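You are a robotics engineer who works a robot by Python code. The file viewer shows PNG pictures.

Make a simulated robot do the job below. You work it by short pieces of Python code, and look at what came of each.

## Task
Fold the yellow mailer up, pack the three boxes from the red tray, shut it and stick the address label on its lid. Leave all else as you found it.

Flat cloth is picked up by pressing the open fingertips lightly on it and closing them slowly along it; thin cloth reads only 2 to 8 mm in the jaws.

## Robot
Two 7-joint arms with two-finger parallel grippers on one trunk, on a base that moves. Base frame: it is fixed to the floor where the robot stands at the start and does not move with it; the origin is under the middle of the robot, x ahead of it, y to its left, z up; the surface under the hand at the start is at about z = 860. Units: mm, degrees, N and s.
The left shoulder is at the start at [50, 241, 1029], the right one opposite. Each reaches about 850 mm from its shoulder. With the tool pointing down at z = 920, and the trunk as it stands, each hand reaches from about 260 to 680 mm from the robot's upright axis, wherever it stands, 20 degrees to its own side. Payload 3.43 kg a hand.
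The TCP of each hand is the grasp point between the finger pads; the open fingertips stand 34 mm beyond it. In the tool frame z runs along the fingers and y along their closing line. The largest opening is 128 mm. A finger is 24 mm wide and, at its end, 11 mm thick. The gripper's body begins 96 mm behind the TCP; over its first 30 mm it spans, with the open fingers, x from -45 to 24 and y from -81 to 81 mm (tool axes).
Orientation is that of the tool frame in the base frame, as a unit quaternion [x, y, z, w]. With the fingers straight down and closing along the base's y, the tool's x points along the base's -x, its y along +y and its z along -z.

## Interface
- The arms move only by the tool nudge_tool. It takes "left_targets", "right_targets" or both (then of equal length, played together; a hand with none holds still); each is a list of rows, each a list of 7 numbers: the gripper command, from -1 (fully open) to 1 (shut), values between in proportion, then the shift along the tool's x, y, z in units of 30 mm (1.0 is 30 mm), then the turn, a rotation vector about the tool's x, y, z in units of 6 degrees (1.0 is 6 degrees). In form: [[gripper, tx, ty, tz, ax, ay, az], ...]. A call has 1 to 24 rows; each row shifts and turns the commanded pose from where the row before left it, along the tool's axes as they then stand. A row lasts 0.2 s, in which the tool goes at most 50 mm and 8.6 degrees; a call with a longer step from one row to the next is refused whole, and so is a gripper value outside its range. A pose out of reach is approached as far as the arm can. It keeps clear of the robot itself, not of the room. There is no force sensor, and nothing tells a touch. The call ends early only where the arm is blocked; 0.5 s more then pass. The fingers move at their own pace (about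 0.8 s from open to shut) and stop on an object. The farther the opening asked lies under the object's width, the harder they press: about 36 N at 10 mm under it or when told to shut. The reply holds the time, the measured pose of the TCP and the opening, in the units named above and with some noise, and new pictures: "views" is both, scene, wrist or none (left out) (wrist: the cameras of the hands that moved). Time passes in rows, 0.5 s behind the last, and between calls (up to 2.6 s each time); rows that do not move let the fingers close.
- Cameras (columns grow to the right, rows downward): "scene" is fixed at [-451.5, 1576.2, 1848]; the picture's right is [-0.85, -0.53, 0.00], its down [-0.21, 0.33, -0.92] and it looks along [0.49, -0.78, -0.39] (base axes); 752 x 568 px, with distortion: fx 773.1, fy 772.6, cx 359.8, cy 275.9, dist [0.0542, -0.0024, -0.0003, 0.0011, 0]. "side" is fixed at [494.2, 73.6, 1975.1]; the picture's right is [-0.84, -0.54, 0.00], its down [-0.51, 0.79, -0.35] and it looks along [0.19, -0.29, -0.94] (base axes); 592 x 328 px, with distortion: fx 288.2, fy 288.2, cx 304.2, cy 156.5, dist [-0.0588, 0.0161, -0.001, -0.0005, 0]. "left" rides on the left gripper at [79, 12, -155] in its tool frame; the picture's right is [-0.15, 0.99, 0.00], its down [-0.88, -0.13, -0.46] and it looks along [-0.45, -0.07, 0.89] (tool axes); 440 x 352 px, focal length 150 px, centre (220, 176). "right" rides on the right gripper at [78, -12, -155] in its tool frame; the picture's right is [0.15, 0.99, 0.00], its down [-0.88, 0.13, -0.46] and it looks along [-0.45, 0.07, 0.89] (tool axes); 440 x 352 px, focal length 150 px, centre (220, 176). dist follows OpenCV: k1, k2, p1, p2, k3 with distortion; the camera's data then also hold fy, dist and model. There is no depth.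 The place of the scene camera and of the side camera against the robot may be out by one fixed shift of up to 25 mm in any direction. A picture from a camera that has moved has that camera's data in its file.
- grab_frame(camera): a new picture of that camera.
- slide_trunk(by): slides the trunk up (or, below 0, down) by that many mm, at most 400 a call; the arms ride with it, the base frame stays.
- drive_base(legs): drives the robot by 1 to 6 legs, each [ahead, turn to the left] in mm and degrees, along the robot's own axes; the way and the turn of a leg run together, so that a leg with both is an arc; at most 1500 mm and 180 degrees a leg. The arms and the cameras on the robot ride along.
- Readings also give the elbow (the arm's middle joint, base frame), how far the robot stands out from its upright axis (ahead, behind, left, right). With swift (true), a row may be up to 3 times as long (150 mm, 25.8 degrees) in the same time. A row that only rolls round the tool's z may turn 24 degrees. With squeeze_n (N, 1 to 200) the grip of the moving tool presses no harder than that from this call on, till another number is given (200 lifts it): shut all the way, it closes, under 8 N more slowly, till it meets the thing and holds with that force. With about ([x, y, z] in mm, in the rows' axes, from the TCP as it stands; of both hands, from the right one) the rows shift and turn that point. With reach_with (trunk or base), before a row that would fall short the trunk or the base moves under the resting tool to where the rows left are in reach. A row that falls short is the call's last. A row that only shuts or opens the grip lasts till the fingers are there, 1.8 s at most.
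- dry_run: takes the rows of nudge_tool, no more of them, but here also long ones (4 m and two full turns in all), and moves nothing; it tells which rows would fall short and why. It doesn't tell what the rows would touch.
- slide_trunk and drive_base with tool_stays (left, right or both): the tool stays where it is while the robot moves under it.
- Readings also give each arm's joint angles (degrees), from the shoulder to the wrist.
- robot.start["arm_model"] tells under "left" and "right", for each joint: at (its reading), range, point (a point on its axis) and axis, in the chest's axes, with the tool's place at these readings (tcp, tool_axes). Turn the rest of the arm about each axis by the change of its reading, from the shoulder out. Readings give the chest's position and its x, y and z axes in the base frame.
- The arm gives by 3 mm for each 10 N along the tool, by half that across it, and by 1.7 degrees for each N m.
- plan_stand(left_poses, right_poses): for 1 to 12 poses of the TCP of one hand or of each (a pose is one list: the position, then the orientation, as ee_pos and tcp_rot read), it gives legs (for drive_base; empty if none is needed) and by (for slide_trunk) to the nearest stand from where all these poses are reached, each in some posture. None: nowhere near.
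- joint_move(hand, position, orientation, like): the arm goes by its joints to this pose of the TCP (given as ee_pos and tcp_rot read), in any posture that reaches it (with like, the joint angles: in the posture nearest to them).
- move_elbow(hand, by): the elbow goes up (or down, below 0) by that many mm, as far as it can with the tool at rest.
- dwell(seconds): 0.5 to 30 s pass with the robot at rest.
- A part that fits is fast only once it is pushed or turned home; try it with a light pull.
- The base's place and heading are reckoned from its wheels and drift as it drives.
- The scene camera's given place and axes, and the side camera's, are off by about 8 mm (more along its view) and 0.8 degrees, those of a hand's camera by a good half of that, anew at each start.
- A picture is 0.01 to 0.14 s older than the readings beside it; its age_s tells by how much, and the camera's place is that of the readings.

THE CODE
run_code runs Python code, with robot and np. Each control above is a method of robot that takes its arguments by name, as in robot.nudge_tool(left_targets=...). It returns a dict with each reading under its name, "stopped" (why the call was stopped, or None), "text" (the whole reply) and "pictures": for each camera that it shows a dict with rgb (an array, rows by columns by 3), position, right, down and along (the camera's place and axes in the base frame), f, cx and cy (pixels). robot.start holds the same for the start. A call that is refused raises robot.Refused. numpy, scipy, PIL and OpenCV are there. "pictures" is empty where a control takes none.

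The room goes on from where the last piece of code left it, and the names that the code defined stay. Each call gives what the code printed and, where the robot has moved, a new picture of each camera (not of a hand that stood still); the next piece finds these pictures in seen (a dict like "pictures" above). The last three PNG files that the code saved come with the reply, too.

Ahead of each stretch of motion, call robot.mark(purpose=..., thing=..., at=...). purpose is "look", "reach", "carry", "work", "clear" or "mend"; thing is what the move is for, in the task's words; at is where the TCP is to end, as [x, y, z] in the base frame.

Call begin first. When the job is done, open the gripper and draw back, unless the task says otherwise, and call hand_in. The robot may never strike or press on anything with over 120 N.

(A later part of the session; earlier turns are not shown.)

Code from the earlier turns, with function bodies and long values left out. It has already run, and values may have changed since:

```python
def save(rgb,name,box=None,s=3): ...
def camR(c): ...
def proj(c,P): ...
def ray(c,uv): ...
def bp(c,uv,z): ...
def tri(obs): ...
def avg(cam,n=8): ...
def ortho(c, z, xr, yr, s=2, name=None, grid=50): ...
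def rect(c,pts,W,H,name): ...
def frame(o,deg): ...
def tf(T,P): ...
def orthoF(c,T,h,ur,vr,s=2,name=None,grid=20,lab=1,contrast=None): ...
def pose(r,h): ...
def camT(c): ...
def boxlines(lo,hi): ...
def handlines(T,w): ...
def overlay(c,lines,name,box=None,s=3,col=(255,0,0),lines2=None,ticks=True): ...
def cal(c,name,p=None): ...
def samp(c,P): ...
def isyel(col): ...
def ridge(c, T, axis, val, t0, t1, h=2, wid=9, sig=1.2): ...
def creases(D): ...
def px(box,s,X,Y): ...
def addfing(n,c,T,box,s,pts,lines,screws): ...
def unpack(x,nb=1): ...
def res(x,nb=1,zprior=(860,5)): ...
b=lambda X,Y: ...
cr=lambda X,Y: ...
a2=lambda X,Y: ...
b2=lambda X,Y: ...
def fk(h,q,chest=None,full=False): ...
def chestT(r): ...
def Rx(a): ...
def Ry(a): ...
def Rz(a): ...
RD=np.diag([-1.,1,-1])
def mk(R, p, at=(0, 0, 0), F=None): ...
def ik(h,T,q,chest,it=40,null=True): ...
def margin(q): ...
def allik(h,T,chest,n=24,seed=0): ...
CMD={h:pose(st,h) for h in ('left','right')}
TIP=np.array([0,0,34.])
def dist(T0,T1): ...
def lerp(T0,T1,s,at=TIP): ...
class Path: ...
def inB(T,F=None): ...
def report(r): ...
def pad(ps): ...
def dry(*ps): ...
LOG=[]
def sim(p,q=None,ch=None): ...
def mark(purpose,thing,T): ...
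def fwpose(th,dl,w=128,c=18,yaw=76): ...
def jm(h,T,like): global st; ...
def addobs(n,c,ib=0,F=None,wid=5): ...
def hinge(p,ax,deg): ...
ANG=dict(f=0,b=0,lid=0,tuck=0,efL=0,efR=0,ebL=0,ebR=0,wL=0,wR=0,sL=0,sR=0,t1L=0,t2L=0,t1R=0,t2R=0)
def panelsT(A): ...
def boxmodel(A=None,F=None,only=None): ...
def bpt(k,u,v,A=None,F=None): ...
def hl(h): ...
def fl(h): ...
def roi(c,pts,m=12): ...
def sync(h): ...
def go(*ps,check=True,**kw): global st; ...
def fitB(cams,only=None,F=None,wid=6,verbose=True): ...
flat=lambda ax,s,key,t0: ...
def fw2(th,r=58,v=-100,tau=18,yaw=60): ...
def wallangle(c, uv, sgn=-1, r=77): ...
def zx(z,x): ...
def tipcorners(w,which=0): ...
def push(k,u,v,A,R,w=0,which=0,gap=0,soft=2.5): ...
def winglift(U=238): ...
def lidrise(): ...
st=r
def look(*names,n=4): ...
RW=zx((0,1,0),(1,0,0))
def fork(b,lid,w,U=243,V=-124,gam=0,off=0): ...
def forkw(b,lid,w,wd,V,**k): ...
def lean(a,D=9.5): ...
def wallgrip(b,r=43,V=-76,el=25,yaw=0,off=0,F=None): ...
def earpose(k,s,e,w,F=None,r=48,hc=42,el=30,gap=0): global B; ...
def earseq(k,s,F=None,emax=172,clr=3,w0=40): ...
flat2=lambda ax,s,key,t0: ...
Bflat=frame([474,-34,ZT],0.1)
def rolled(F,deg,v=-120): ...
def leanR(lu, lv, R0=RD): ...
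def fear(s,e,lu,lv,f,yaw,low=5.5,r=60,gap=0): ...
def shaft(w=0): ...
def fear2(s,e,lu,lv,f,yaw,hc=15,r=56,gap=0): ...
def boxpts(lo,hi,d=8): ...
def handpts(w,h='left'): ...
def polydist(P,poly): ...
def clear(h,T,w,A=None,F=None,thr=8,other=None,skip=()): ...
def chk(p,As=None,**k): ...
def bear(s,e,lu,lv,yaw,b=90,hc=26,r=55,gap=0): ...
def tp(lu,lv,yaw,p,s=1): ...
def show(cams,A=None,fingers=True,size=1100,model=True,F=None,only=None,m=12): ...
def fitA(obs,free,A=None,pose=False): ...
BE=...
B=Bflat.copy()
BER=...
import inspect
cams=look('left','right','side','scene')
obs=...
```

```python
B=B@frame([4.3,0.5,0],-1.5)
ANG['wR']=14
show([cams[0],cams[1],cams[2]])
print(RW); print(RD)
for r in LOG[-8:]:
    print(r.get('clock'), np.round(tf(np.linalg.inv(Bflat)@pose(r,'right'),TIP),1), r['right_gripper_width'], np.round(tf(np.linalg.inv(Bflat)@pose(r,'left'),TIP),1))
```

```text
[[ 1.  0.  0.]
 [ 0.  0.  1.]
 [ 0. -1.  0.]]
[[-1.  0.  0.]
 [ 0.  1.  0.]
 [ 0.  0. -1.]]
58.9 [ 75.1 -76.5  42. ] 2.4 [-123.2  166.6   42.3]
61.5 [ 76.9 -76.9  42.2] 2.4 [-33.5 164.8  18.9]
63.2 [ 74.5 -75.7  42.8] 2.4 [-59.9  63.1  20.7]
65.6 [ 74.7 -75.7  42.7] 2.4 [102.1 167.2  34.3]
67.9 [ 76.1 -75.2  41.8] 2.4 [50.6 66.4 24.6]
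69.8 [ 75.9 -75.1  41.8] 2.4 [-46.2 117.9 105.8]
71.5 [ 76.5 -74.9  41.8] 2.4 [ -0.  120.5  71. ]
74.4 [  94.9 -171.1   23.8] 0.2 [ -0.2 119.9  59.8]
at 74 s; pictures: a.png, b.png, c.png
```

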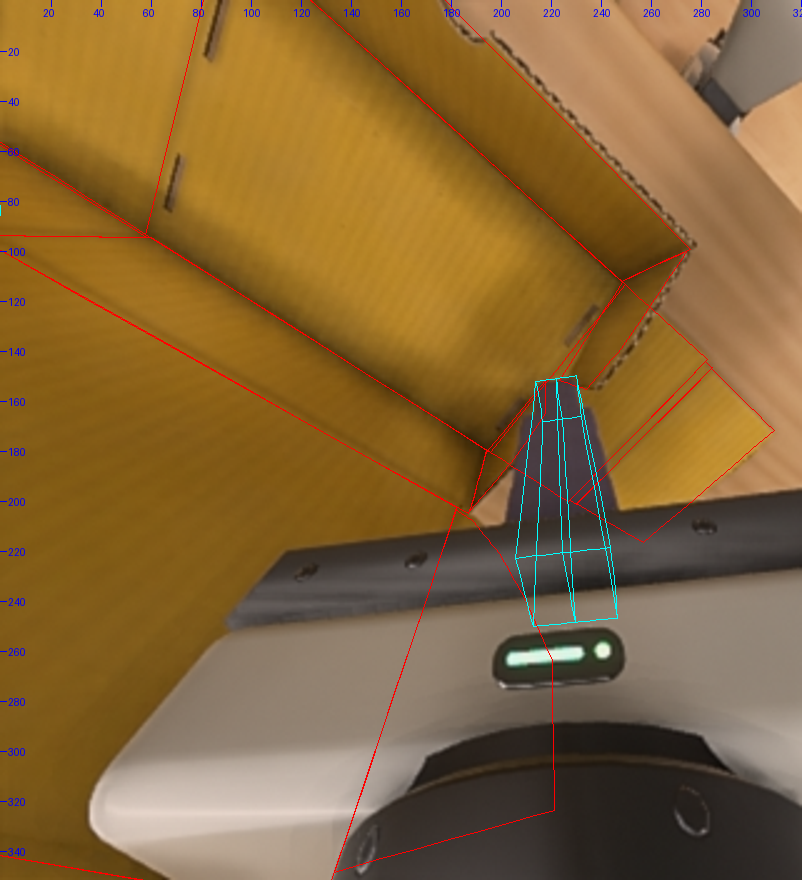

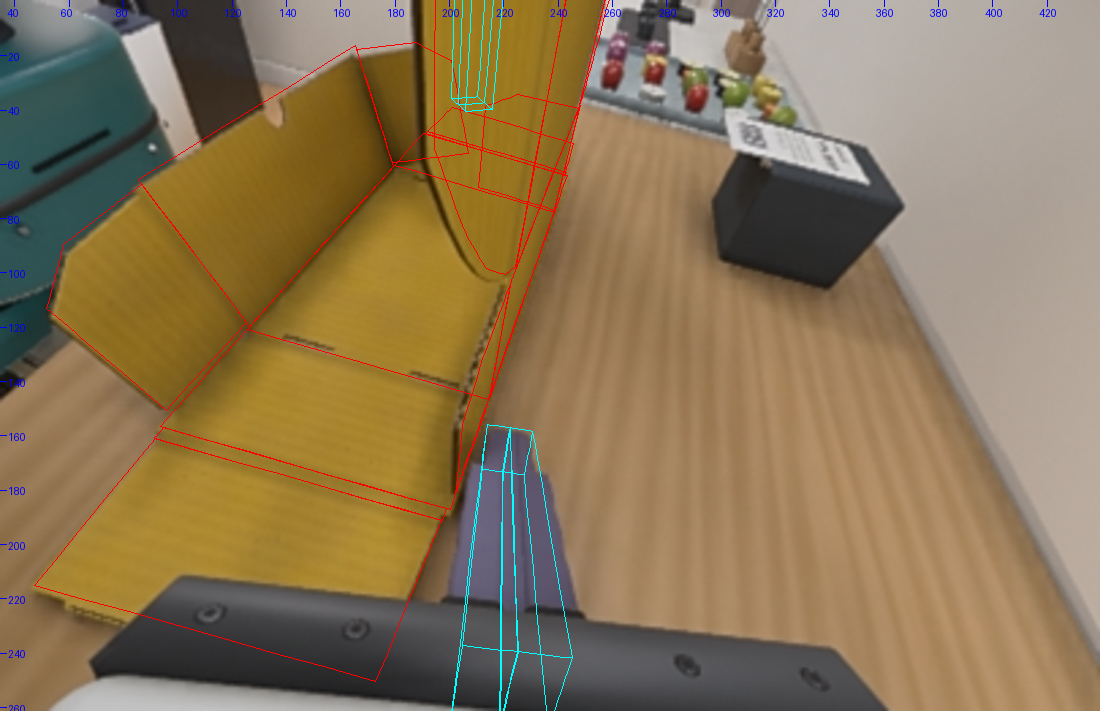

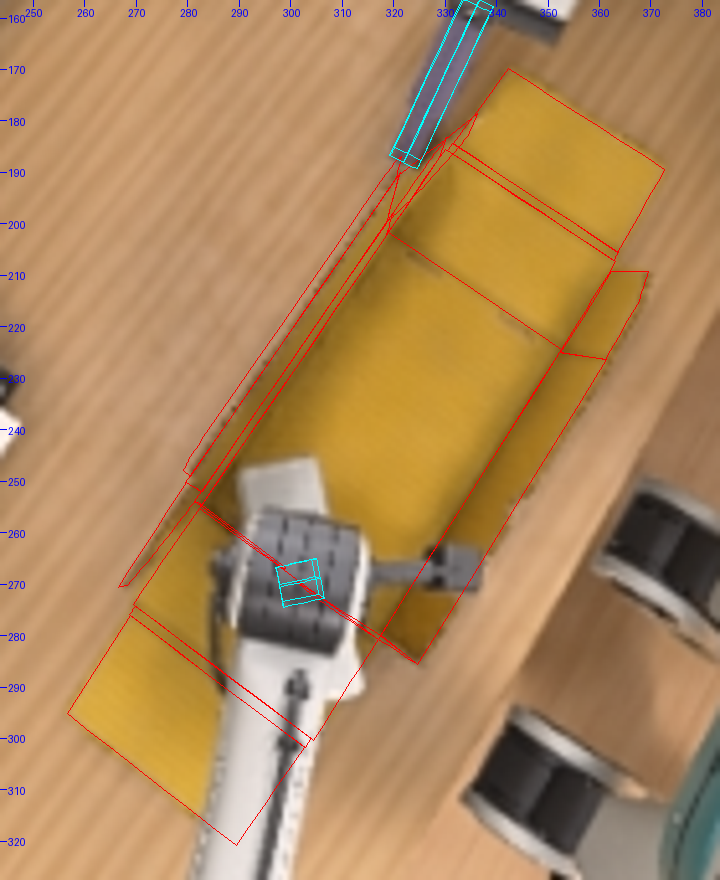

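```python
ANG['b']=91
Tg=wallgrip(91,43,-86,25)
To=wallgrip(91,46,-204,27)
T1=lerp(CMD['right'],To,0.55); T1[:3,3]+=B[:3,:3]@np.array([7,-18,0])
pr=Path('right').via([T1,To],w=24,v=22,a=6)
pr.to(wallgrip(91,44,-170,25),w=24,v=40).to(Tg,v=42)
chk(pr,skip=())
sim(pr)
Rh=leanR(-8,0,Rz(90)@RD);WH=111
def hold3(u,h,v=115,w=WH): return mk(Rh,(u,v,h),(0,-w/2,34))
Tup=CMD['left'].copy();Tup[:3,3]+=B[:3,:3]@np.array([0,0,25])
pl=Path('left').via([Tup,mk(leanR(-4,0,Rz(70)@RD),(-35,117,112),TIP),hold3(-2,104),hold3(-2,79)],w=WH,v=28,a=7).to(hold3(29.5,78),v=14).to(hold3(29.5,66),n=2)
chk(pl,other=(Tg,2));sim(pl)
print(np.round(tf(inB(hold3(29.5,74)),[0,WH/2,34]),1))
```

```text
0 [93, -188, 32] 8 ['tip-ebR 2']
1 [89, -203, 38] 16 []
2 [75, -204, 47] 24 []
3 [75, -170, 45] 24 []
4 [75, -142, 45] 24 []
5 [75, -114, 44] 24 []
6 [75, -86, 44] 24 []
[(22, 0), (24, 0), (30, 0), (35, 0), (39, 0), (43, 0), (46, 0)] [ 71.  54. -64.  84. -44.  69. -70.]
0 [-9, 119, 83] 14 ['tip-efL 2']
1 [-17, 118, 94] 28 []
2 [-25, 118, 102] 42 []
3 [-33, 117, 106] 56 []
4 [-40, 117, 107] 69 []
5 [-47, 116, 103] 83 []
6 [-54, 115, 95] 97 []
7 [-57, 115, 71] 111 []
8 [-46, 115, 71] 111 ['tip-f 3', 'tip-efL 4']
9 [-36, 115, 71] 111 ['tip-f 0', 'tip-efL 2', 'tip-ebL 7']
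10 [-25, 115, 70] 111 ['tip-f 4', 'tip-efL 2', 'tip-ebL 6']
11 [-25, 115, 64] 111 ['tip-f 2', 'tip-efL 2', 'tip-ebL 3']
12 [-25, 115, 58] 111 ['tip-f 0', 'tip-efL 2', 'tip-ebL 3']
[(14, 0), (16, 0), (18, 0), (20, 0), (22, 0), (20, 0), (12, 0), (8, 0), (9, 0), (11, 0), (13, 0), (13, 0), (12, 0)] [ 131.   26. -110.  105.  118.  -79.  160.]
[-80.4 115.   58.6]
at 74 s; pictures: none, as the robot has not moved
```

```python
pr.P[0]=(pr.P[0][0],0);pr.P[1]=(pr.P[1][0],12)
pr.wait(1,0)
mark('mend','back wall of the yellow mailer',Tg)
r=go(pr)
print(st['right_gripper_width'])
if r is not None and not r['stopped'] and 1.2<st['right_gripper_width']<3.5:
    pl=Path('left').via([Tup,mk(leanR(-4,0,Rz(70)@RD),(-35,117,112),TIP),hold3(-2,104),hold3(-2,80)],w=WH,v=28,a=7).to(hold3(28,79),v=14)
    pl.P[0]=(pl.P[0][0],0)
    mark('mend','front wall and left ears of the yellow mailer',hold3(28,79))
    r=go(pl)
cams=look('left','right','side','scene')
ANG['f']=86;ANG['b']=91
show([cams[0],cams[1],cams[3]])
```

```text
8 rows: every row is in reach
t 76.6 stopped None chest [28.3, -1.2, 1031.3] [33.8, 1.8, 0.1]
left tipB [ -7.5 119.5  59.7] err(B) [-1.   0.7  1. ] rot [-0.1  0.1  0.2] w 0.0 q [111, 24, -88, 91, 109, -101, 114]
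right tipB [ 75.6 -84.9  42.3] err(B) [ 0.1  1.1 -1.6] rot [-0.4 -0.2 -0.3] w 3.0 q [69, 54, -62, 84, -45, 69, -69]
3.0
11 rows: every row is in reach
t 79.2 stopped None chest [29.4, 0.2, 1030.0] [33.8, 1.8, 0.1]
left tipB [-26.6 117.2  70.9] err(B) [ 0.5  2.2 -0.3] rot [-0.3  0.   0.3] w 111.5 q [118, 28, -92, 103, 110, -93, 164]
right tipB [ 75.5 -85.2  42.2] err(B) [ 0.1  0.8 -1.7] rot [-0.3 -0.1 -0.1] w 2.4 q [70, 54, -62, 84, -45, 69, -69]
at 79 s; pictures: scene, right, left, side, a.png, b.png, c.png
```

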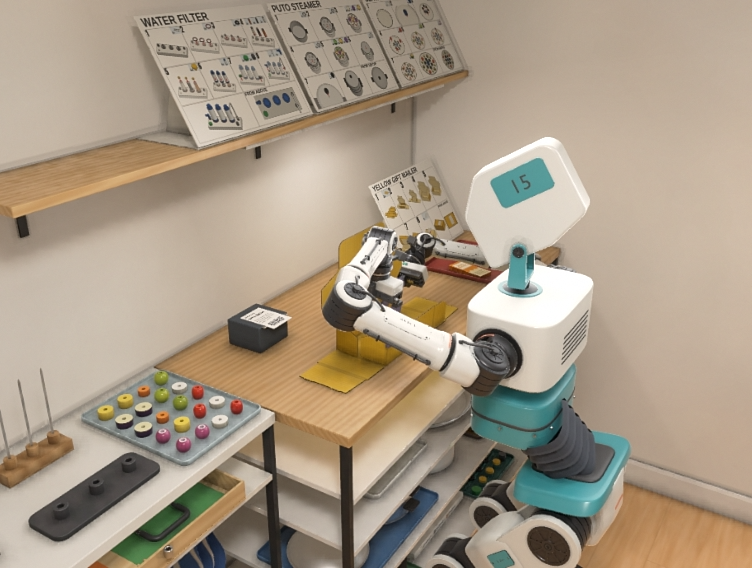

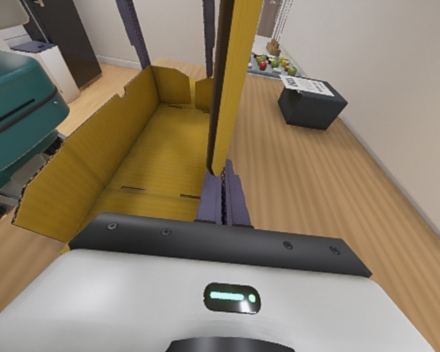

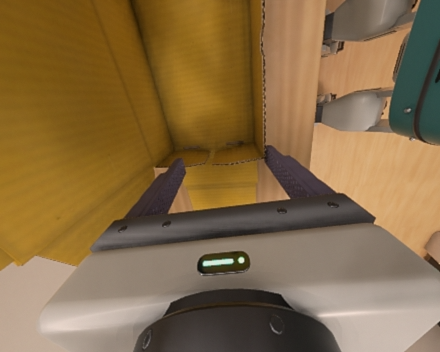

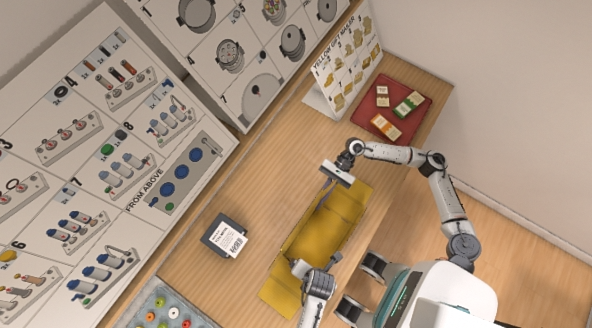

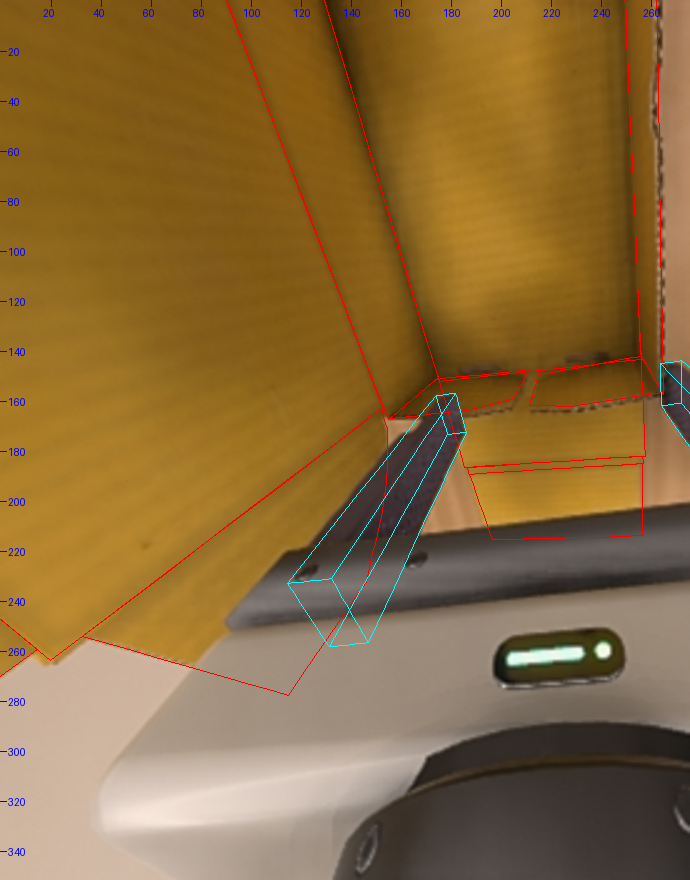

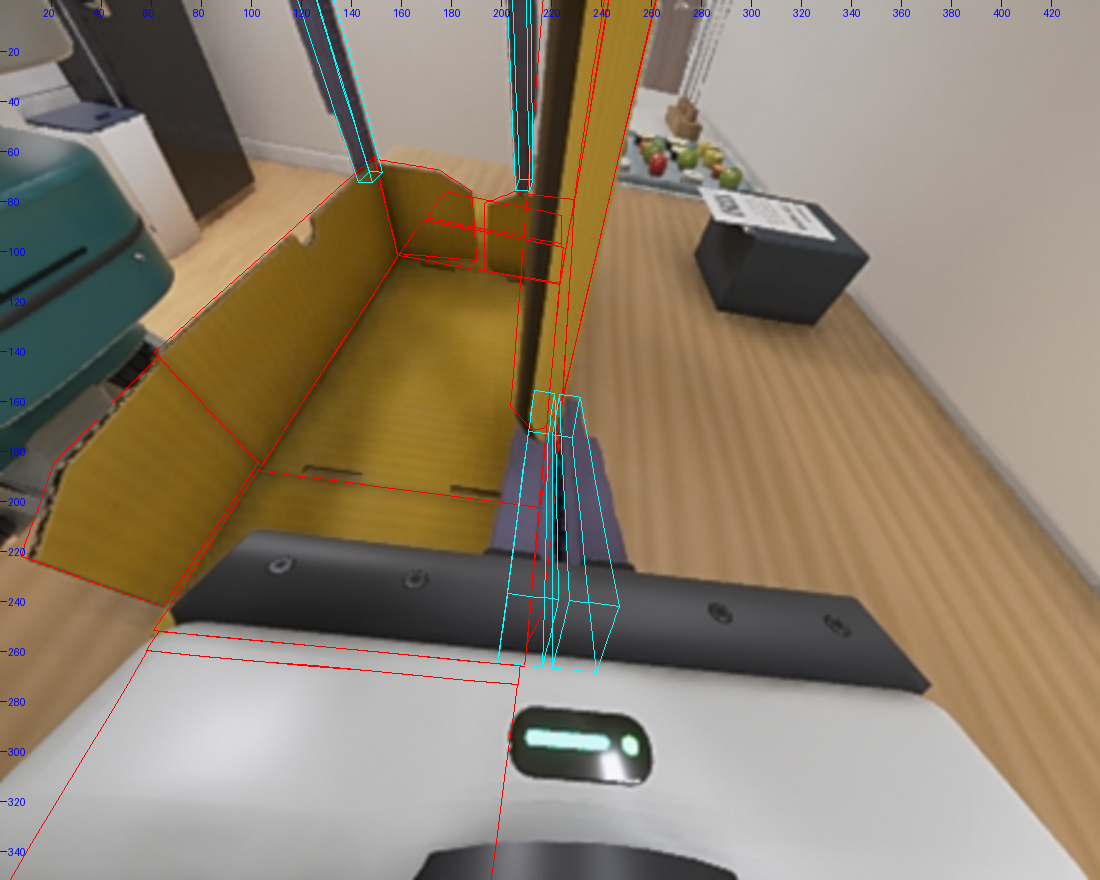

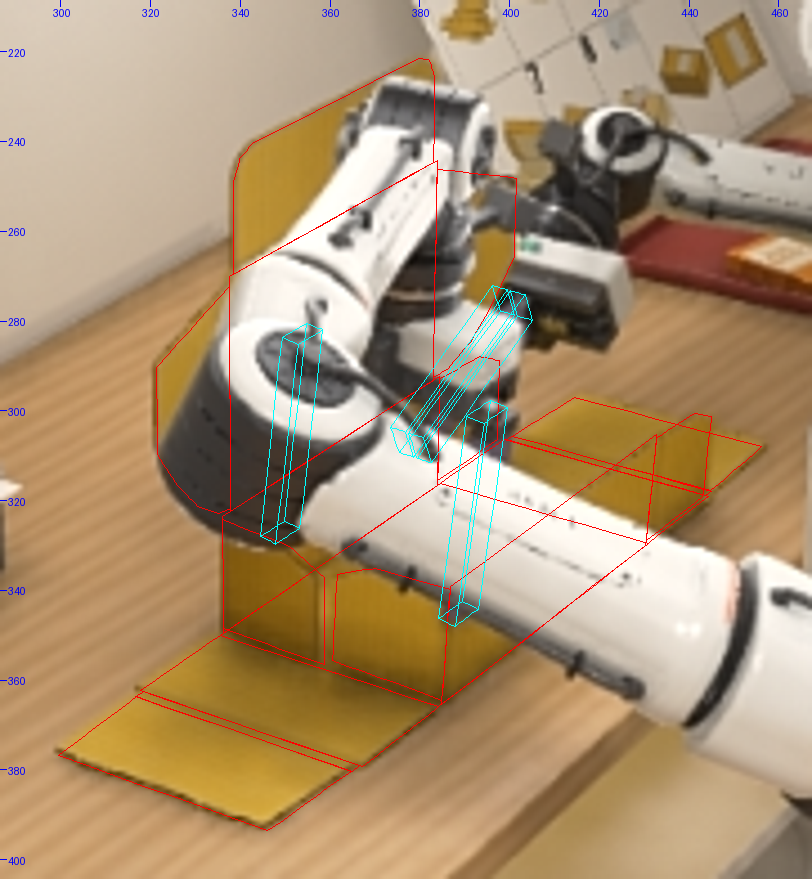

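```python
Th=hold3(29.5,66)
mark('work','hold the yellow mailer down by its left ear',Th)
r=go(Path('left').to(hold3(29.5,74),n=1).to(Th,n=2))
cams=look('left','right','side','scene')
ANG['f']=88
show([cams[0],cams[1]],only=['efL','ebL'],m=25,size=900)
T=inB(pose(st,'left'));print(np.round(tf(T,[0,-WH/2,34]),1),np.round(tf(T,[0,WH/2,34]),1))
ANG['wR']=10
# plan back-right ear
pr=Path('right').wait(1,22).to(wallgrip(91,46,-170,25),v=44).to(wallgrip(91,44,-203,28),v=44)
pr.via([bear(-1,0,10,58,82,hc=29,r=78,gap=9),bear(-1,0,10,58,82,hc=27,r=58,gap=4)],w=0,v=20,a=7)
n0=len(pr.P);As=[{}]*n0
for e,lu,lv,yaw in BER:
    m=len(pr.P);pr.to(bear(-1,e,lu,lv,yaw,hc=27),n=1);As+=[{'ebR':e}]*(len(pr.P)-m)
chk(pr,As);sim(pr)
```

```text
3 rows: every row is in reach
t 80.2 stopped None chest [25.6, 0.3, 1030.1] [33.8, 1.8, 0.1]
left tipB [-25.5 115.3  63.8] err(B) [-0.5  0.2  5.5] rot [ 0.8 -0.2  0.1] w 110.9 q [118, 28, -93, 104, 108, -92, 165]
right tipB [ 75.2 -85.3  42.3] err(B) [-0.4  0.7 -1.7] rot [-0.6 -0.  -0.2] w 2.4 q [69, 54, -62, 84, -45, 69, -69]
[ 29.3 115.2  72.4] [-80.3 115.4  55.3]
0 [75, -86, 44] 22 []
1 [75, -128, 45] 22 []
2 [75, -170, 47] 22 []
3 [75, -203, 45] 22 []
4 [87, -199, 36] 15 ['tip-ebR 5']
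5 [96, -192, 27] 7 ['tip-ebR 5']
6 [93, -176, 24] 0 ['tip-ebR 6']
7 [77, -174, 20] 0 ['tip-ebR 2']
8 [60, -167, 21] 0 ['tip-ebR 2']
9 [52, -160, 22] 0 []
10 [44, -153, 23] 0 ['tip-ebR 1']
11 [33, -147, 21] 0 []
12 [23, -141, 18] 0 ['tip-ebR 1', 'tip-sR 7', 'tip-table 8']
13 [22, -132, 18] 0 ['tip-sR 7', 'body-wR 3']
14 [21, -124, 18] 0 ['tip-ebR 1', 'tip-sR 8', 'body-wR 0']
15 [23, -115, 20] 0 ['body-wR 0']
16 [26, -107, 21] 0 ['tip-ebR 1', 'body-wR 0']
17 [26, -95, 22] 0 []
18 [26, -84, 23] 0 ['tip-ebR 1']
19 [30, -77, 23] 0 ['tip-ebR 8']
20 [34, -70, 23] 0 ['tip-ebR 1']
21 [41, -68, 23] 0 []
22 [48, -66, 22] 0 ['tip-ebR 1']
[(45, 0), (40, 0), (34, 0), (29, 0), (24, 0), (21, 0), (24, 0), (25, 0), (30, 0), (33, 0), (35, 0), (37, 0), (39, 0), (40, 0), (39, 0), (37, 0), (35, 0), (33, 0), (32, 0), (32, 0), (32, 0), (30, 0), (29, 0)] [101.  37. -84. 109. -94.  86. -74.]
at 80 s; pictures: scene, left, side, a.png, b.png
```

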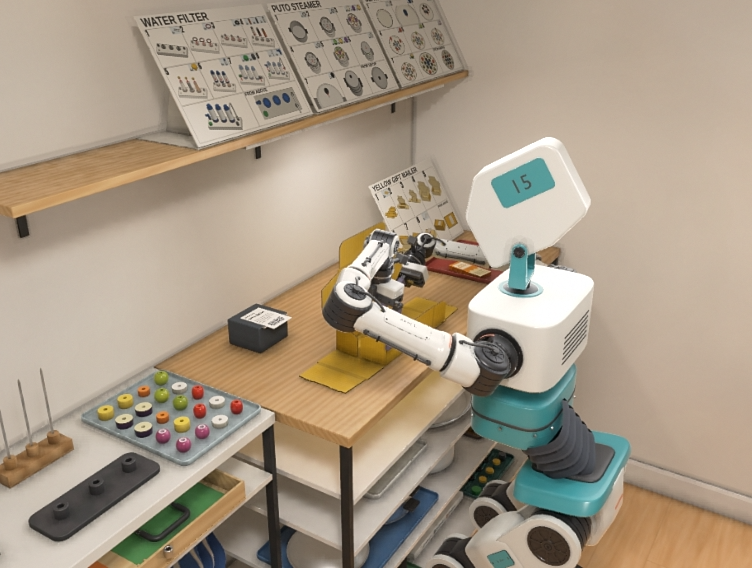

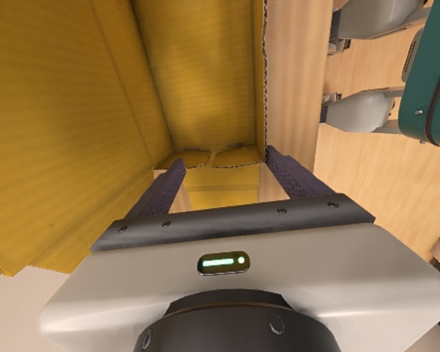

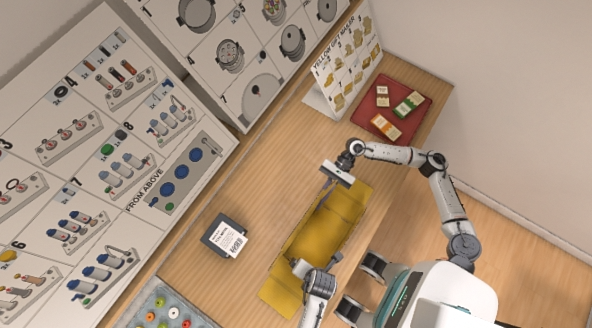

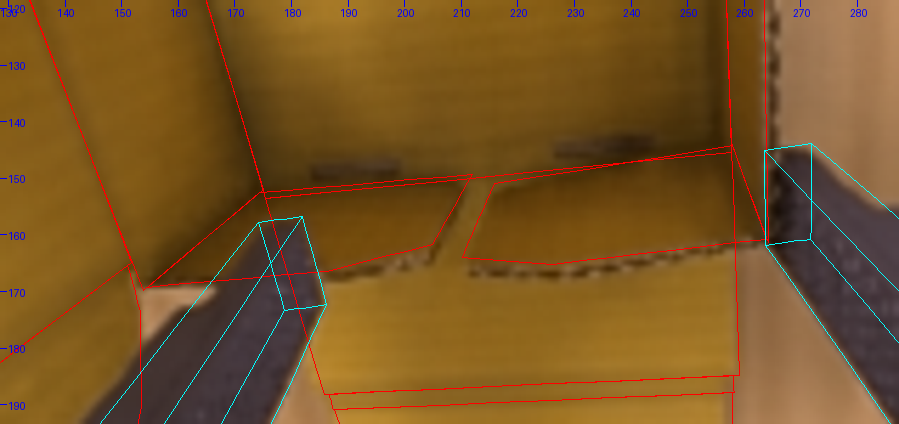

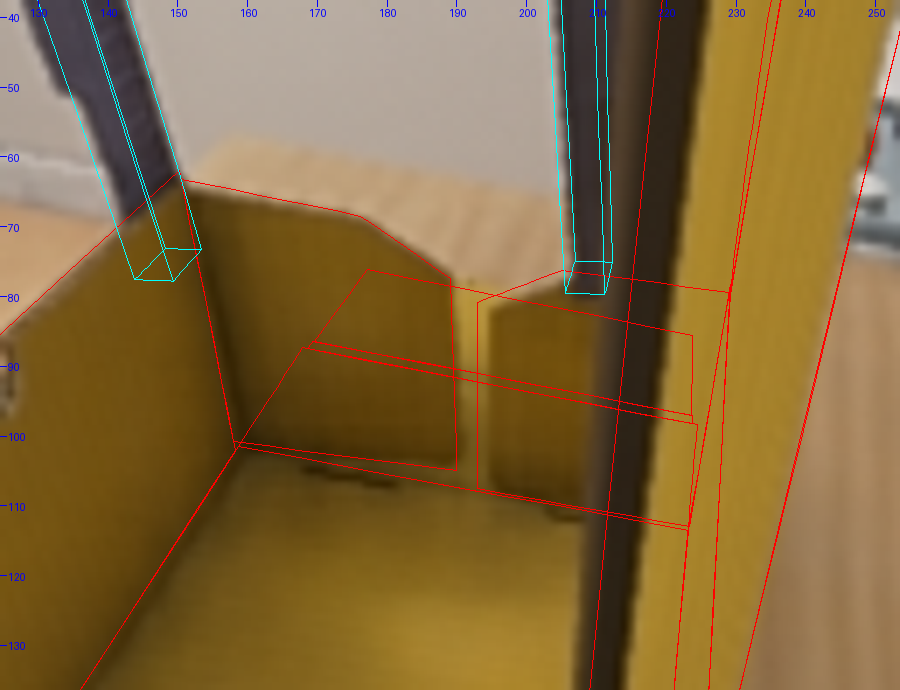

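```python
BER2=((14,8,56,76),(35,2,52,70),(57,-5,48,64),(78,-12,43,58),(98,-17,37,52),(117,-20,30,47),(135,-22,23,42),(152,-22,16,37),(168,-22,9,32))
def planBER(S):
    pr=Path('right').wait(1,22).to(wallgrip(91,46,-170,25),v=44).to(wallgrip(91,44,-204,28),v=44)
    pr.via([bear(-1,0,10,58,82,hc=30,r=84,gap=9),bear(-1,0,10,58,82,hc=28,r=58,gap=4)],w=0,v=20,a=7)
    As=[{}]*len(pr.P);n0=len(pr.P)
    for e,lu,lv,yaw in S:
        m=len(pr.P);T=bear(-1,e,lu,lv,yaw,hc=28);pr.to(T,n=1);As+=[{'ebR':e}]*(len(pr.P)-m)
        Tp=B@panelsT({**ANG,'ebR':e})['ebR'];print(e,np.round(tf(np.linalg.inv(Tp)@T,shaft())[:,2].reshape(-1,3).max(0),1),np.round(tf(inB(T),tipcorners(0))[:,2].min(),1))
    return pr,As
ANG['wR']=13
pr,As=planBER(BER2);chk(pr,As,thr=14,skip=('ebR','sR','floor'));sim(pr)
```

```text
14 [ -0.7  -5.1 -14.6] 10.1
35 [ -0.6 -13.6 -30.8] 11.1
57 [ -0.5 -20.3 -42.5] 12.8
78 [ -0.3 -21.9 -45.6] 8.6
98 [ -0.1 -18.6 -41. ] 9.6
117 [  0.  -14.9 -34.8] 13.8
135 [  0.2 -12.  -29.5] 17.7
152 [  0.2  -9.8 -24.8] 16.5
168 [  0.3  -9.2 -22.5] 16.3
0 [75, -86, 44] 22 ['tip-b 11', 'shaft-b 11', 'shaft-wR 11']
1 [75, -128, 45] 22 ['tip-b 12']
2 [75, -170, 47] 22 []
3 [75, -204, 45] 22 []
4 [88, -203, 35] 15 []
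5 [96, -193, 27] 7 []
6 [93, -176, 25] 0 []
7 [77, -175, 21] 0 ['tip-table 10']
8 [68, -171, 22] 0 ['tip-table 11']
9 [60, -167, 23] 0 ['tip-table 11']
10 [52, -160, 24] 0 ['tip-table 12']
11 [44, -153, 25] 0 ['tip-table 13']
12 [34, -147, 22] 0 ['tip-table 11']
13 [24, -140, 20] 0 ['tip-table 9']
14 [23, -132, 20] 0 ['tip-table 9']
15 [21, -124, 19] 0 ['tip-table 10', 'body-wR 10']
16 [24, -115, 20] 0 ['tip-table 12', 'body-wR 8']
17 [27, -107, 21] 0 ['tip-table 14']
18 [27, -96, 22] 0 []
19 [28, -85, 23] 0 []
20 [31, -77, 23] 0 []
21 [34, -70, 23] 0 []
22 [41, -68, 23] 0 []
23 [49, -66, 23] 0 ['tip-b 12']
[(45, 0), (40, 0), (34, 0), (29, 0), (23, 0), (21, 0), (23, 0), (27, 0), (30, 0), (33, 0), (37, 0), (40, 0), (44, 0), (37, 0), (34, 0), (30, 0), (28, 0), (27, 0), (26, 0), (25, 0), (26, 0), (28, 0), (30, 0), (29, 0)] [ 99.  38. -82. 111. -97.  86. -73.]
at 80 s; pictures: none, as the robot has not moved
```

```python
pa=Path('right');pa.P=pr.P[:7]
mark('reach','back right ear of the yellow mailer',pa.P[-1][0])
r=go(pa)
if r is not None and not r['stopped']:
    pb=Path('right');pb.P=pr.P[7:]
    pb.wait(1)
    Tl=tp(-10,12,18,(0,95,100),-1)
    pb.via([tp(-19,9,29,(36,68,55),-1),tp(-14,10,24,(22,78,92),-1),Tl],v=28)
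    chk(Path('right') if False else pb,skip=('ebR','sR','floor'),thr=8)
    mark('work','fold the back right ear of the yellow mailer',Tl)
    r=go(pb)
cams=look('left','right','side','scene')
ANG['ebR']=88
show([cams[0],cams[1],cams[2]],only=['floor','efR','ebR','sR','efL'],m=20)
```

```text
7 rows: every row is in reach
t 82.3 stopped None chest [25.8, 0.3, 1030.1] [33.8, 1.8, 0.1]
left tipB [-24.9 115.9  64.1] err(B) [-0.   0.8  5.8] rot [ 1.  -0.2  0.2] w 111.0 q [118, 28, -93, 105, 108, -92, 165]
right tipB [  91.9 -174.9   22.7] err(B) [-1.2  1.3 -2.5] rot [ 0.1 -0.1 -0. ] w 0.0 q [76, 49, -64, 61, -48, 91, -82]
0 [77, -175, 21] 0 []
1 [68, -171, 22] 0 []
2 [60, -167, 23] 0 []
3 [52, -160, 24] 0 []
4 [44, -153, 25] 0 []
5 [34, -147, 22] 0 []
6 [24, -140, 20] 0 []
7 [23, -132, 20] 0 []
8 [21, -124, 19] 0 []
9 [24, -115, 20] 0 ['body-wR 8']
10 [27, -107, 21] 0 []
11 [27, -96, 22] 0 []
12 [28, -85, 23] 0 []
13 [31, -77, 23] 0 []
14 [34, -70, 23] 0 []
15 [41, -68, 23] 0 []
16 [49, -66, 23] 0 []
17 [49, -66, 23] 0 []
18 [39, -68, 46] 0 []
19 [31, -72, 70] 0 []
20 [19, -80, 91] 0 []
21 [0, -95, 100] 0 []
22 rows: every row is in reach
t 87.7 stopped None chest [27.7, 0.3, 1031.3] [33.8, 1.8, 0.1]
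left tipB [-22.8 114.8  64. ] err(B) [ 1.9 -0.3  5.6] rot [ 1.2 -0.1 -0.1] w 111.7 q [118, 28, -93, 105, 107, -91, 165]
right tipB [ -2.  -93.2  97.4] err(B) [-2.   1.8 -2.6] rot [ 0.1 -0.   0.2] w 0.0 q [99, 40, -66, 106, -80, 102, -91]
at 88 s; pictures: scene, right, side, a.png, b.png, c.png
```

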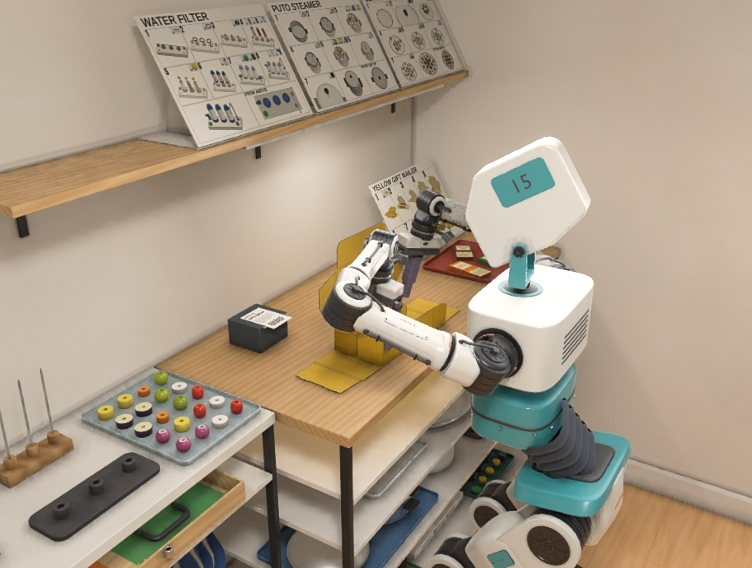

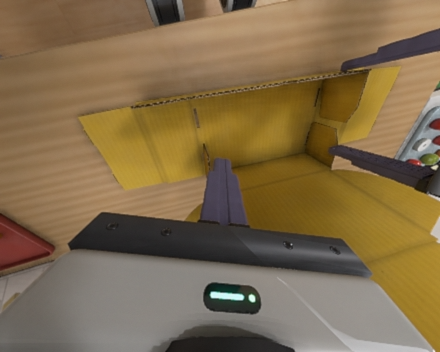

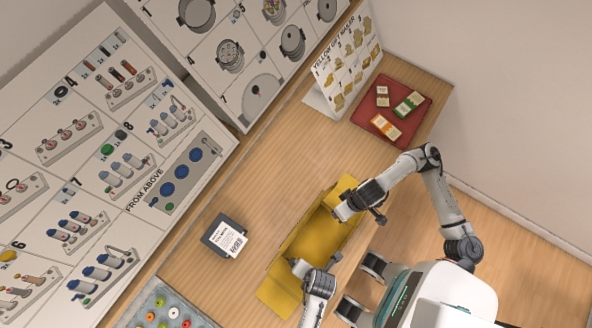

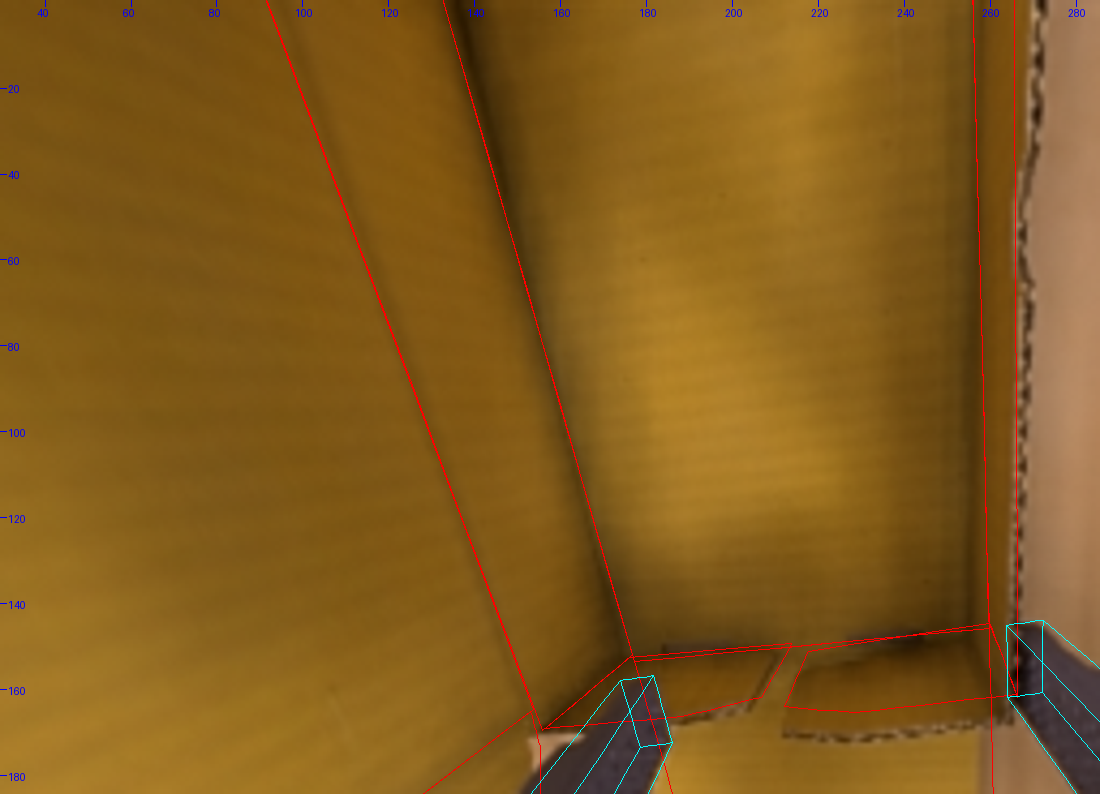

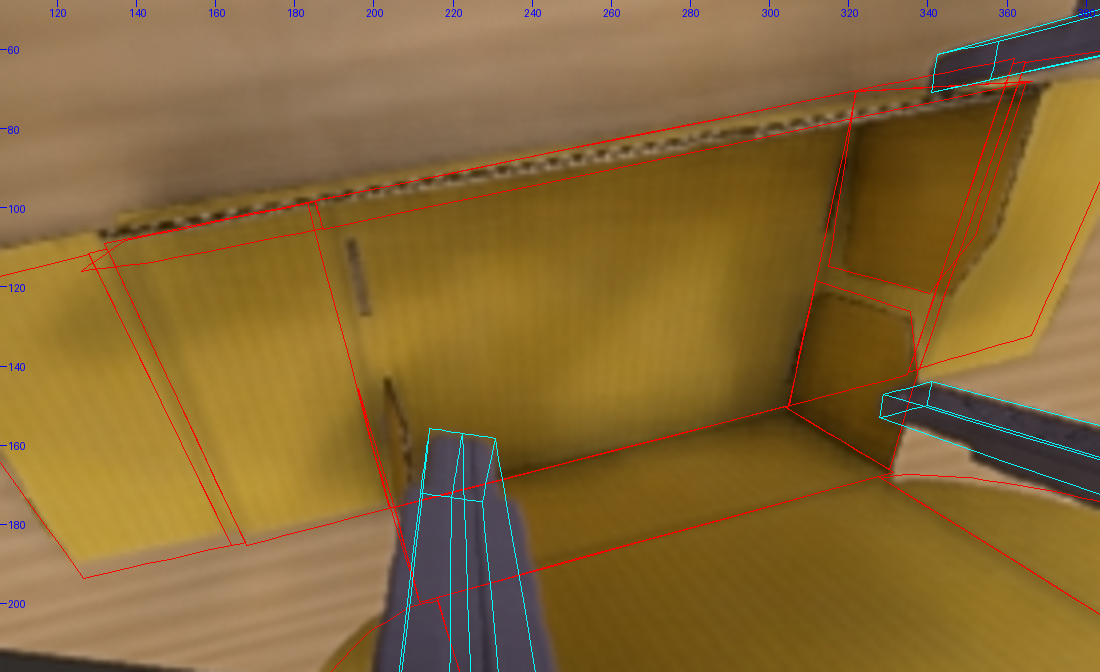

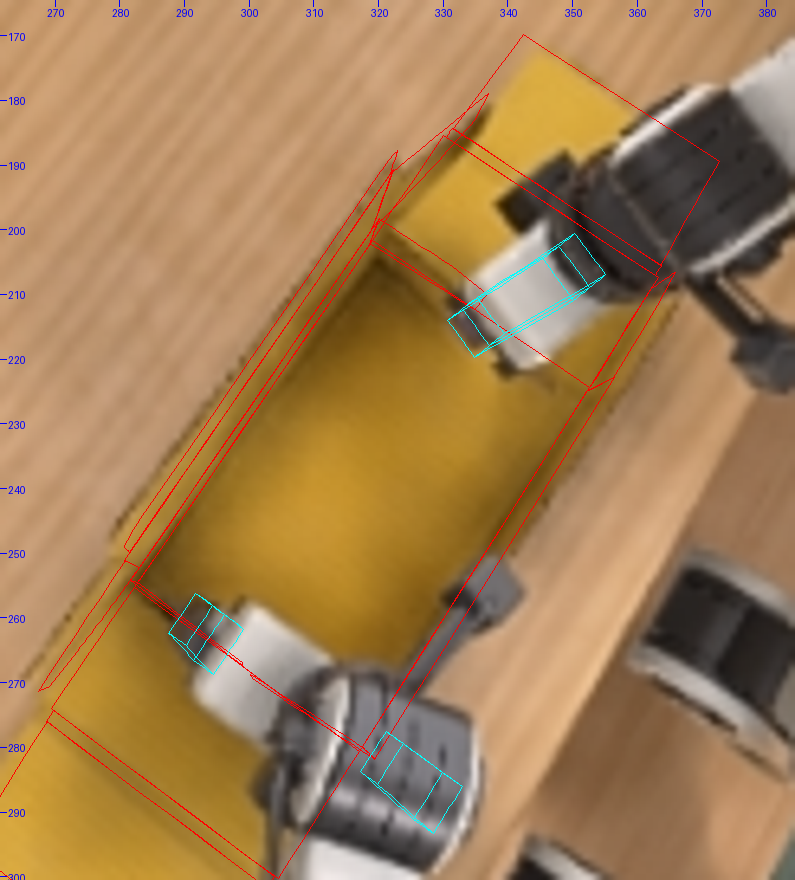

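```python
obs=[('b','floor',(-56,-114),(351,239)),('b','floor',(-24,-114),(368,316)),('b','t2R',(70.5,-280),(75,560)),('b','efR',(-136,-189.5),(100,233)),('b','f',(-153,117),(1050,85)),('b','t2L',(70.5,280),(1033,352)),
('c','t2R',(70.5,-280),(538,57)),('a','f',(-153,117),(1018,722)),('a','efL',(-136,189.5),(783,735)),('b','efL',(-136,189.5),(945,293)),('b','ebR',(79,-189.5),(386,378))]
a,F=fitA(obs,['f','efL','ebR'],pose=True)
orthoF(cams[1],F,1,(-110,110),(-300,300),2,'a.png');orthoF(cams[0],F,1,(-110,110),(-300,300),2,'b.png');orthoF(cams[2],F,1,(-110,110),(-300,300),2,'c.png')
```

```text
{'f': 86.4, 'efL': 85.1, 'ebR': 94.7} [-0.45  5.64 -2.03] [ 0.1 -0.4 -0.2 -0.3  1.1  0.5 -1.   0.2  0.7 -0.6 -1.1 -0.7 -0.6 -1.4 -1.4  0.4 -0.4 -0.7  1.1  0.5 -0.1 -1.2]
at 88 s; pictures: a.png, b.png, c.png
```

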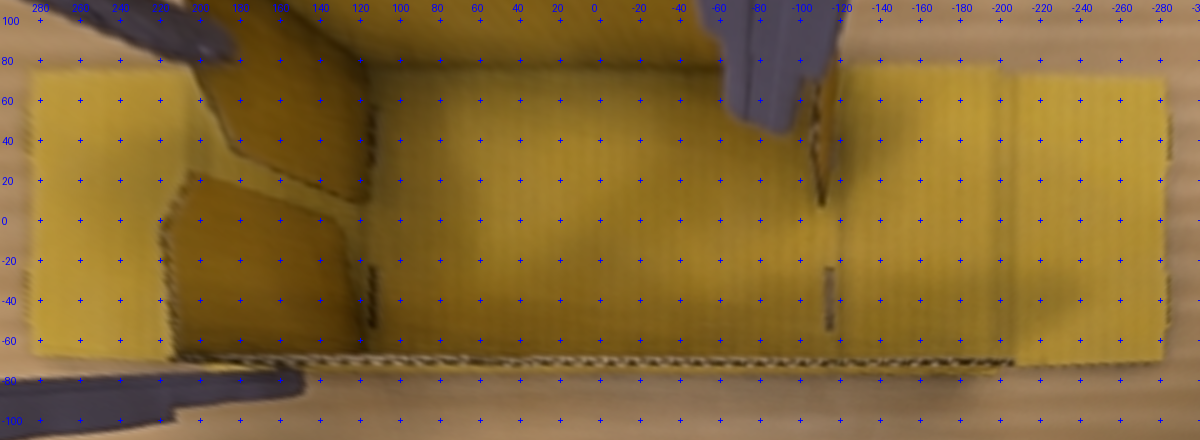

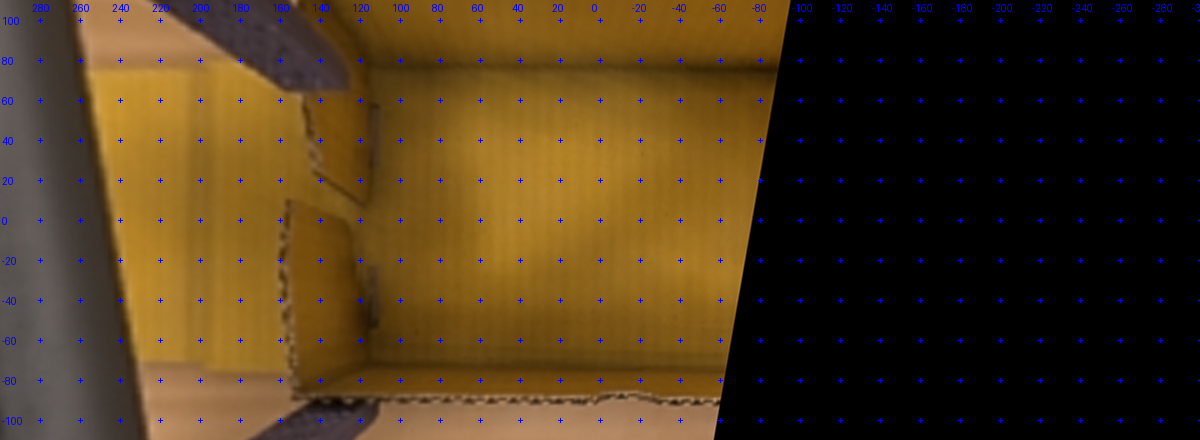

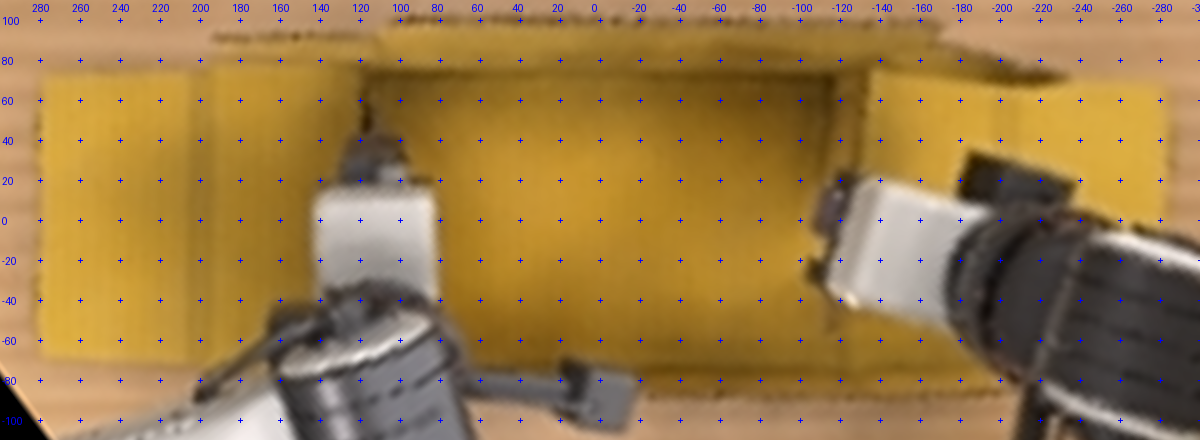

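```python
B=F.copy();ANG.update(f=86.5,efL=85,ebR=95,ebL=90,b=90)
print(np.round(tf(inB(CMD['left']),[0,-WH/2,34]),1),np.round(tf(inB(CMD['left']),[0,WH/2,34]),1))
FER=((20,-4,22,8),(40,-3,22,6),(60,-1,22,4),(80,2,22,2),(100,4,21,0),(120,6,19,0),(138,8,17,0),(154,9,15,0),(167,10,14,0))
pr=Path('right').via([tp(-7,18,14,(-55,150,106),-1),tp(-5,22,10,(-101,168,98),-1),fear2(-1,0,-5,22,86.5,10,hc=27,r=53,gap=6)],v=30)
As=[{}]*len(pr.P);n0=len(pr.P)
for e,lu,lv,yaw in FER:
    m=len(pr.P);pr.to(fear2(-1,e,lu,lv,86.5,yaw,hc=27,r=53),n=1);As+=[{'efR':e}]*(len(pr.P)-m)
pr.wait(1);As+=[{'efR':167}]
m=len(pr.P);Tl=tp(2,10,0,(-15,100,100),-1)
pr.via([tp(8,13,0,(-40,70,55),-1),tp(5,12,0,(-30,80,92),-1),Tl],v=28);As+=[{'efR':130}]*(len(pr.P)-m)
chk(pr,As,thr=12,skip=('sR','floor'));sim(pr)
```

```text
[ 26.1 110.4  66. ] [-83.8 106.5  50.6]
0 [-6.2 -5.9 -6.6] 20.1 [ -98. -175.   25.]
20 [-0.2 -2.1 -6.6] 20.5 [ -74. -175.   25.]
40 [ -0.2  -4.2 -12.1] 21.5 [ -58. -167.   26.]
60 [ -0.2  -5.7 -15.9] 22.5 [ -45. -154.   27.]
80 [ -0.2  -6.9 -19. ] 22.7 [ -34. -138.   27.]
100 [ -0.2  -7.7 -20.5] 22.0 [ -18. -120.   27.]
120 [ -0.2  -7.9 -20.3] 21.3 [ -20. -102.   26.]
138 [ -0.2  -8.3 -20.1] 20.6 [-30. -89.  25.]
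154 [ -0.2  -8.5 -19.3] 20.4 [-41. -80.  25.]
167 [ -0.2  -8.9 -19. ] 20.4 [-52. -73.  25.]
0 [-17, -118, 102] 0 []
1 [-38, -135, 104] 0 []
2 [-60, -150, 104] 0 []
3 [-85, -162, 100] 0 []
4 [-98, -169, 79] 0 ['tip-efR 10']
5 [-99, -172, 52] 0 ['tip-efR 6']
6 [-98, -175, 25] 0 ['tip-efR 7', 'shaft-efR 7']
7 [-74, -175, 25] 0 ['tip-efR 1', 'shaft-efR 3']
8 [-58, -167, 26] 0 ['tip-efR 1', 'shaft-efR 5']
9 [-45, -154, 27] 0 ['tip-efR 1', 'shaft-efR 6']
10 [-34, -138, 27] 0 ['tip-efR 1', 'shaft-efR 7']
11 [-18, -120, 27] 0 ['tip-efR 1', 'tip-ebR 9', 'shaft-efR 8', 'shaft-ebR 10']
12 [-20, -102, 26] 0 ['tip-efR 1', 'tip-ebR 8', 'shaft-efR 9', 'shaft-ebR 8']
13 [-30, -89, 25] 0 ['tip-efR 1', 'shaft-efR 9']
14 [-41, -80, 25] 0 ['tip-efR 1', 'shaft-efR 9']
15 [-52, -73, 25] 0 ['tip-efR 1', 'shaft-efR 10']
16 [-52, -73, 25] 0 ['tip-efR 1', 'shaft-efR 10']
17 [-44, -71, 47] 0 ['tip-efR 0', 'shaft-efR 5']
18 [-36, -74, 69] 0 ['tip-efR 1']
19 [-29, -82, 90] 0 []
20 [-15, -100, 100] 0 []
[(15, 0), (17, 0), (18, 0), (20, 0), (18, 0), (15, 0), (13, 0), (18, 0), (23, 0), (27, 0), (27, 0), (26, 0), (25, 0), (24, 0), (23, 0), (24, 0), (24, 0), (23, 0), (21, 0), (19, 0), (18, 0)] [ 115.   38.  -87.   96.  -62.   97. -114.]
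at 88 s; pictures: none, as the robot has not moved
```

```python
pa=Path('right');pa.P=pr.P[:n0]
Th=CMD['left'].copy();Th[:3,3]+=B[:3,:3]@np.array([0,2,-3.])
pl=Path('left').to(Th,n=3)
mark('reach','front right ear of the yellow mailer',pa.P[-1][0])
r=go(pa,pl)
if r is not None and not r['stopped']:
    pb=Path('right').via([p[0] for p in pr.P[n0:n0+len(FER)]],v=14,rnd=0.2).wait(1)
    pb.P+=pr.P[-4:]
    mark('work','fold the front right ear of the yellow mailer',Tl)
    r=go(pb)
cams=look('left','right','side','scene')
ANG['efR']=88
show([cams[0],cams[1],cams[2]],only=['floor','efR','ebR','sR','efL'],m=20)
```

```text
7 rows: every row is in reach
t 89.5 stopped None chest [27.0, -0.7, 1030.0] [33.8, 1.8, 0.1]
left tipB [-26.2 109.3  63.4] err(B) [ 1.6 -1.1  8. ] rot [1.7 0.1 0.3] w 111.8 q [118, 29, -93, 105, 107, -91, 165]
right tipB [ -98.1 -173.7   23.9] err(B) [ 0.3  1.  -0.5] rot [ 0.3 -0.1  0. ] w 0.0 q [83, 72, -58, 131, -70, 88, -104]
18 rows: every row is in reach
t 93.6 stopped None chest [28.1, -0.1, 1030.1] [33.8, 1.8, 0.1]
left tipB [-25.8 109.6  63.3] err(B) [ 1.9 -0.9  7.9] rot [ 1.9 -0.1  0.3] w 111.6 q [118, 29, -93, 105, 107, -91, 165]
right tipB [-17.3 -99.5  95.9] err(B) [-2.2  0.6 -4. ] rot [0.2 0.1 0. ] w 0.0 q [106, 37, -75, 97, -68, 104, -110]
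at 94 s; pictures: scene, right, side, a.png, b.png, c.png
```

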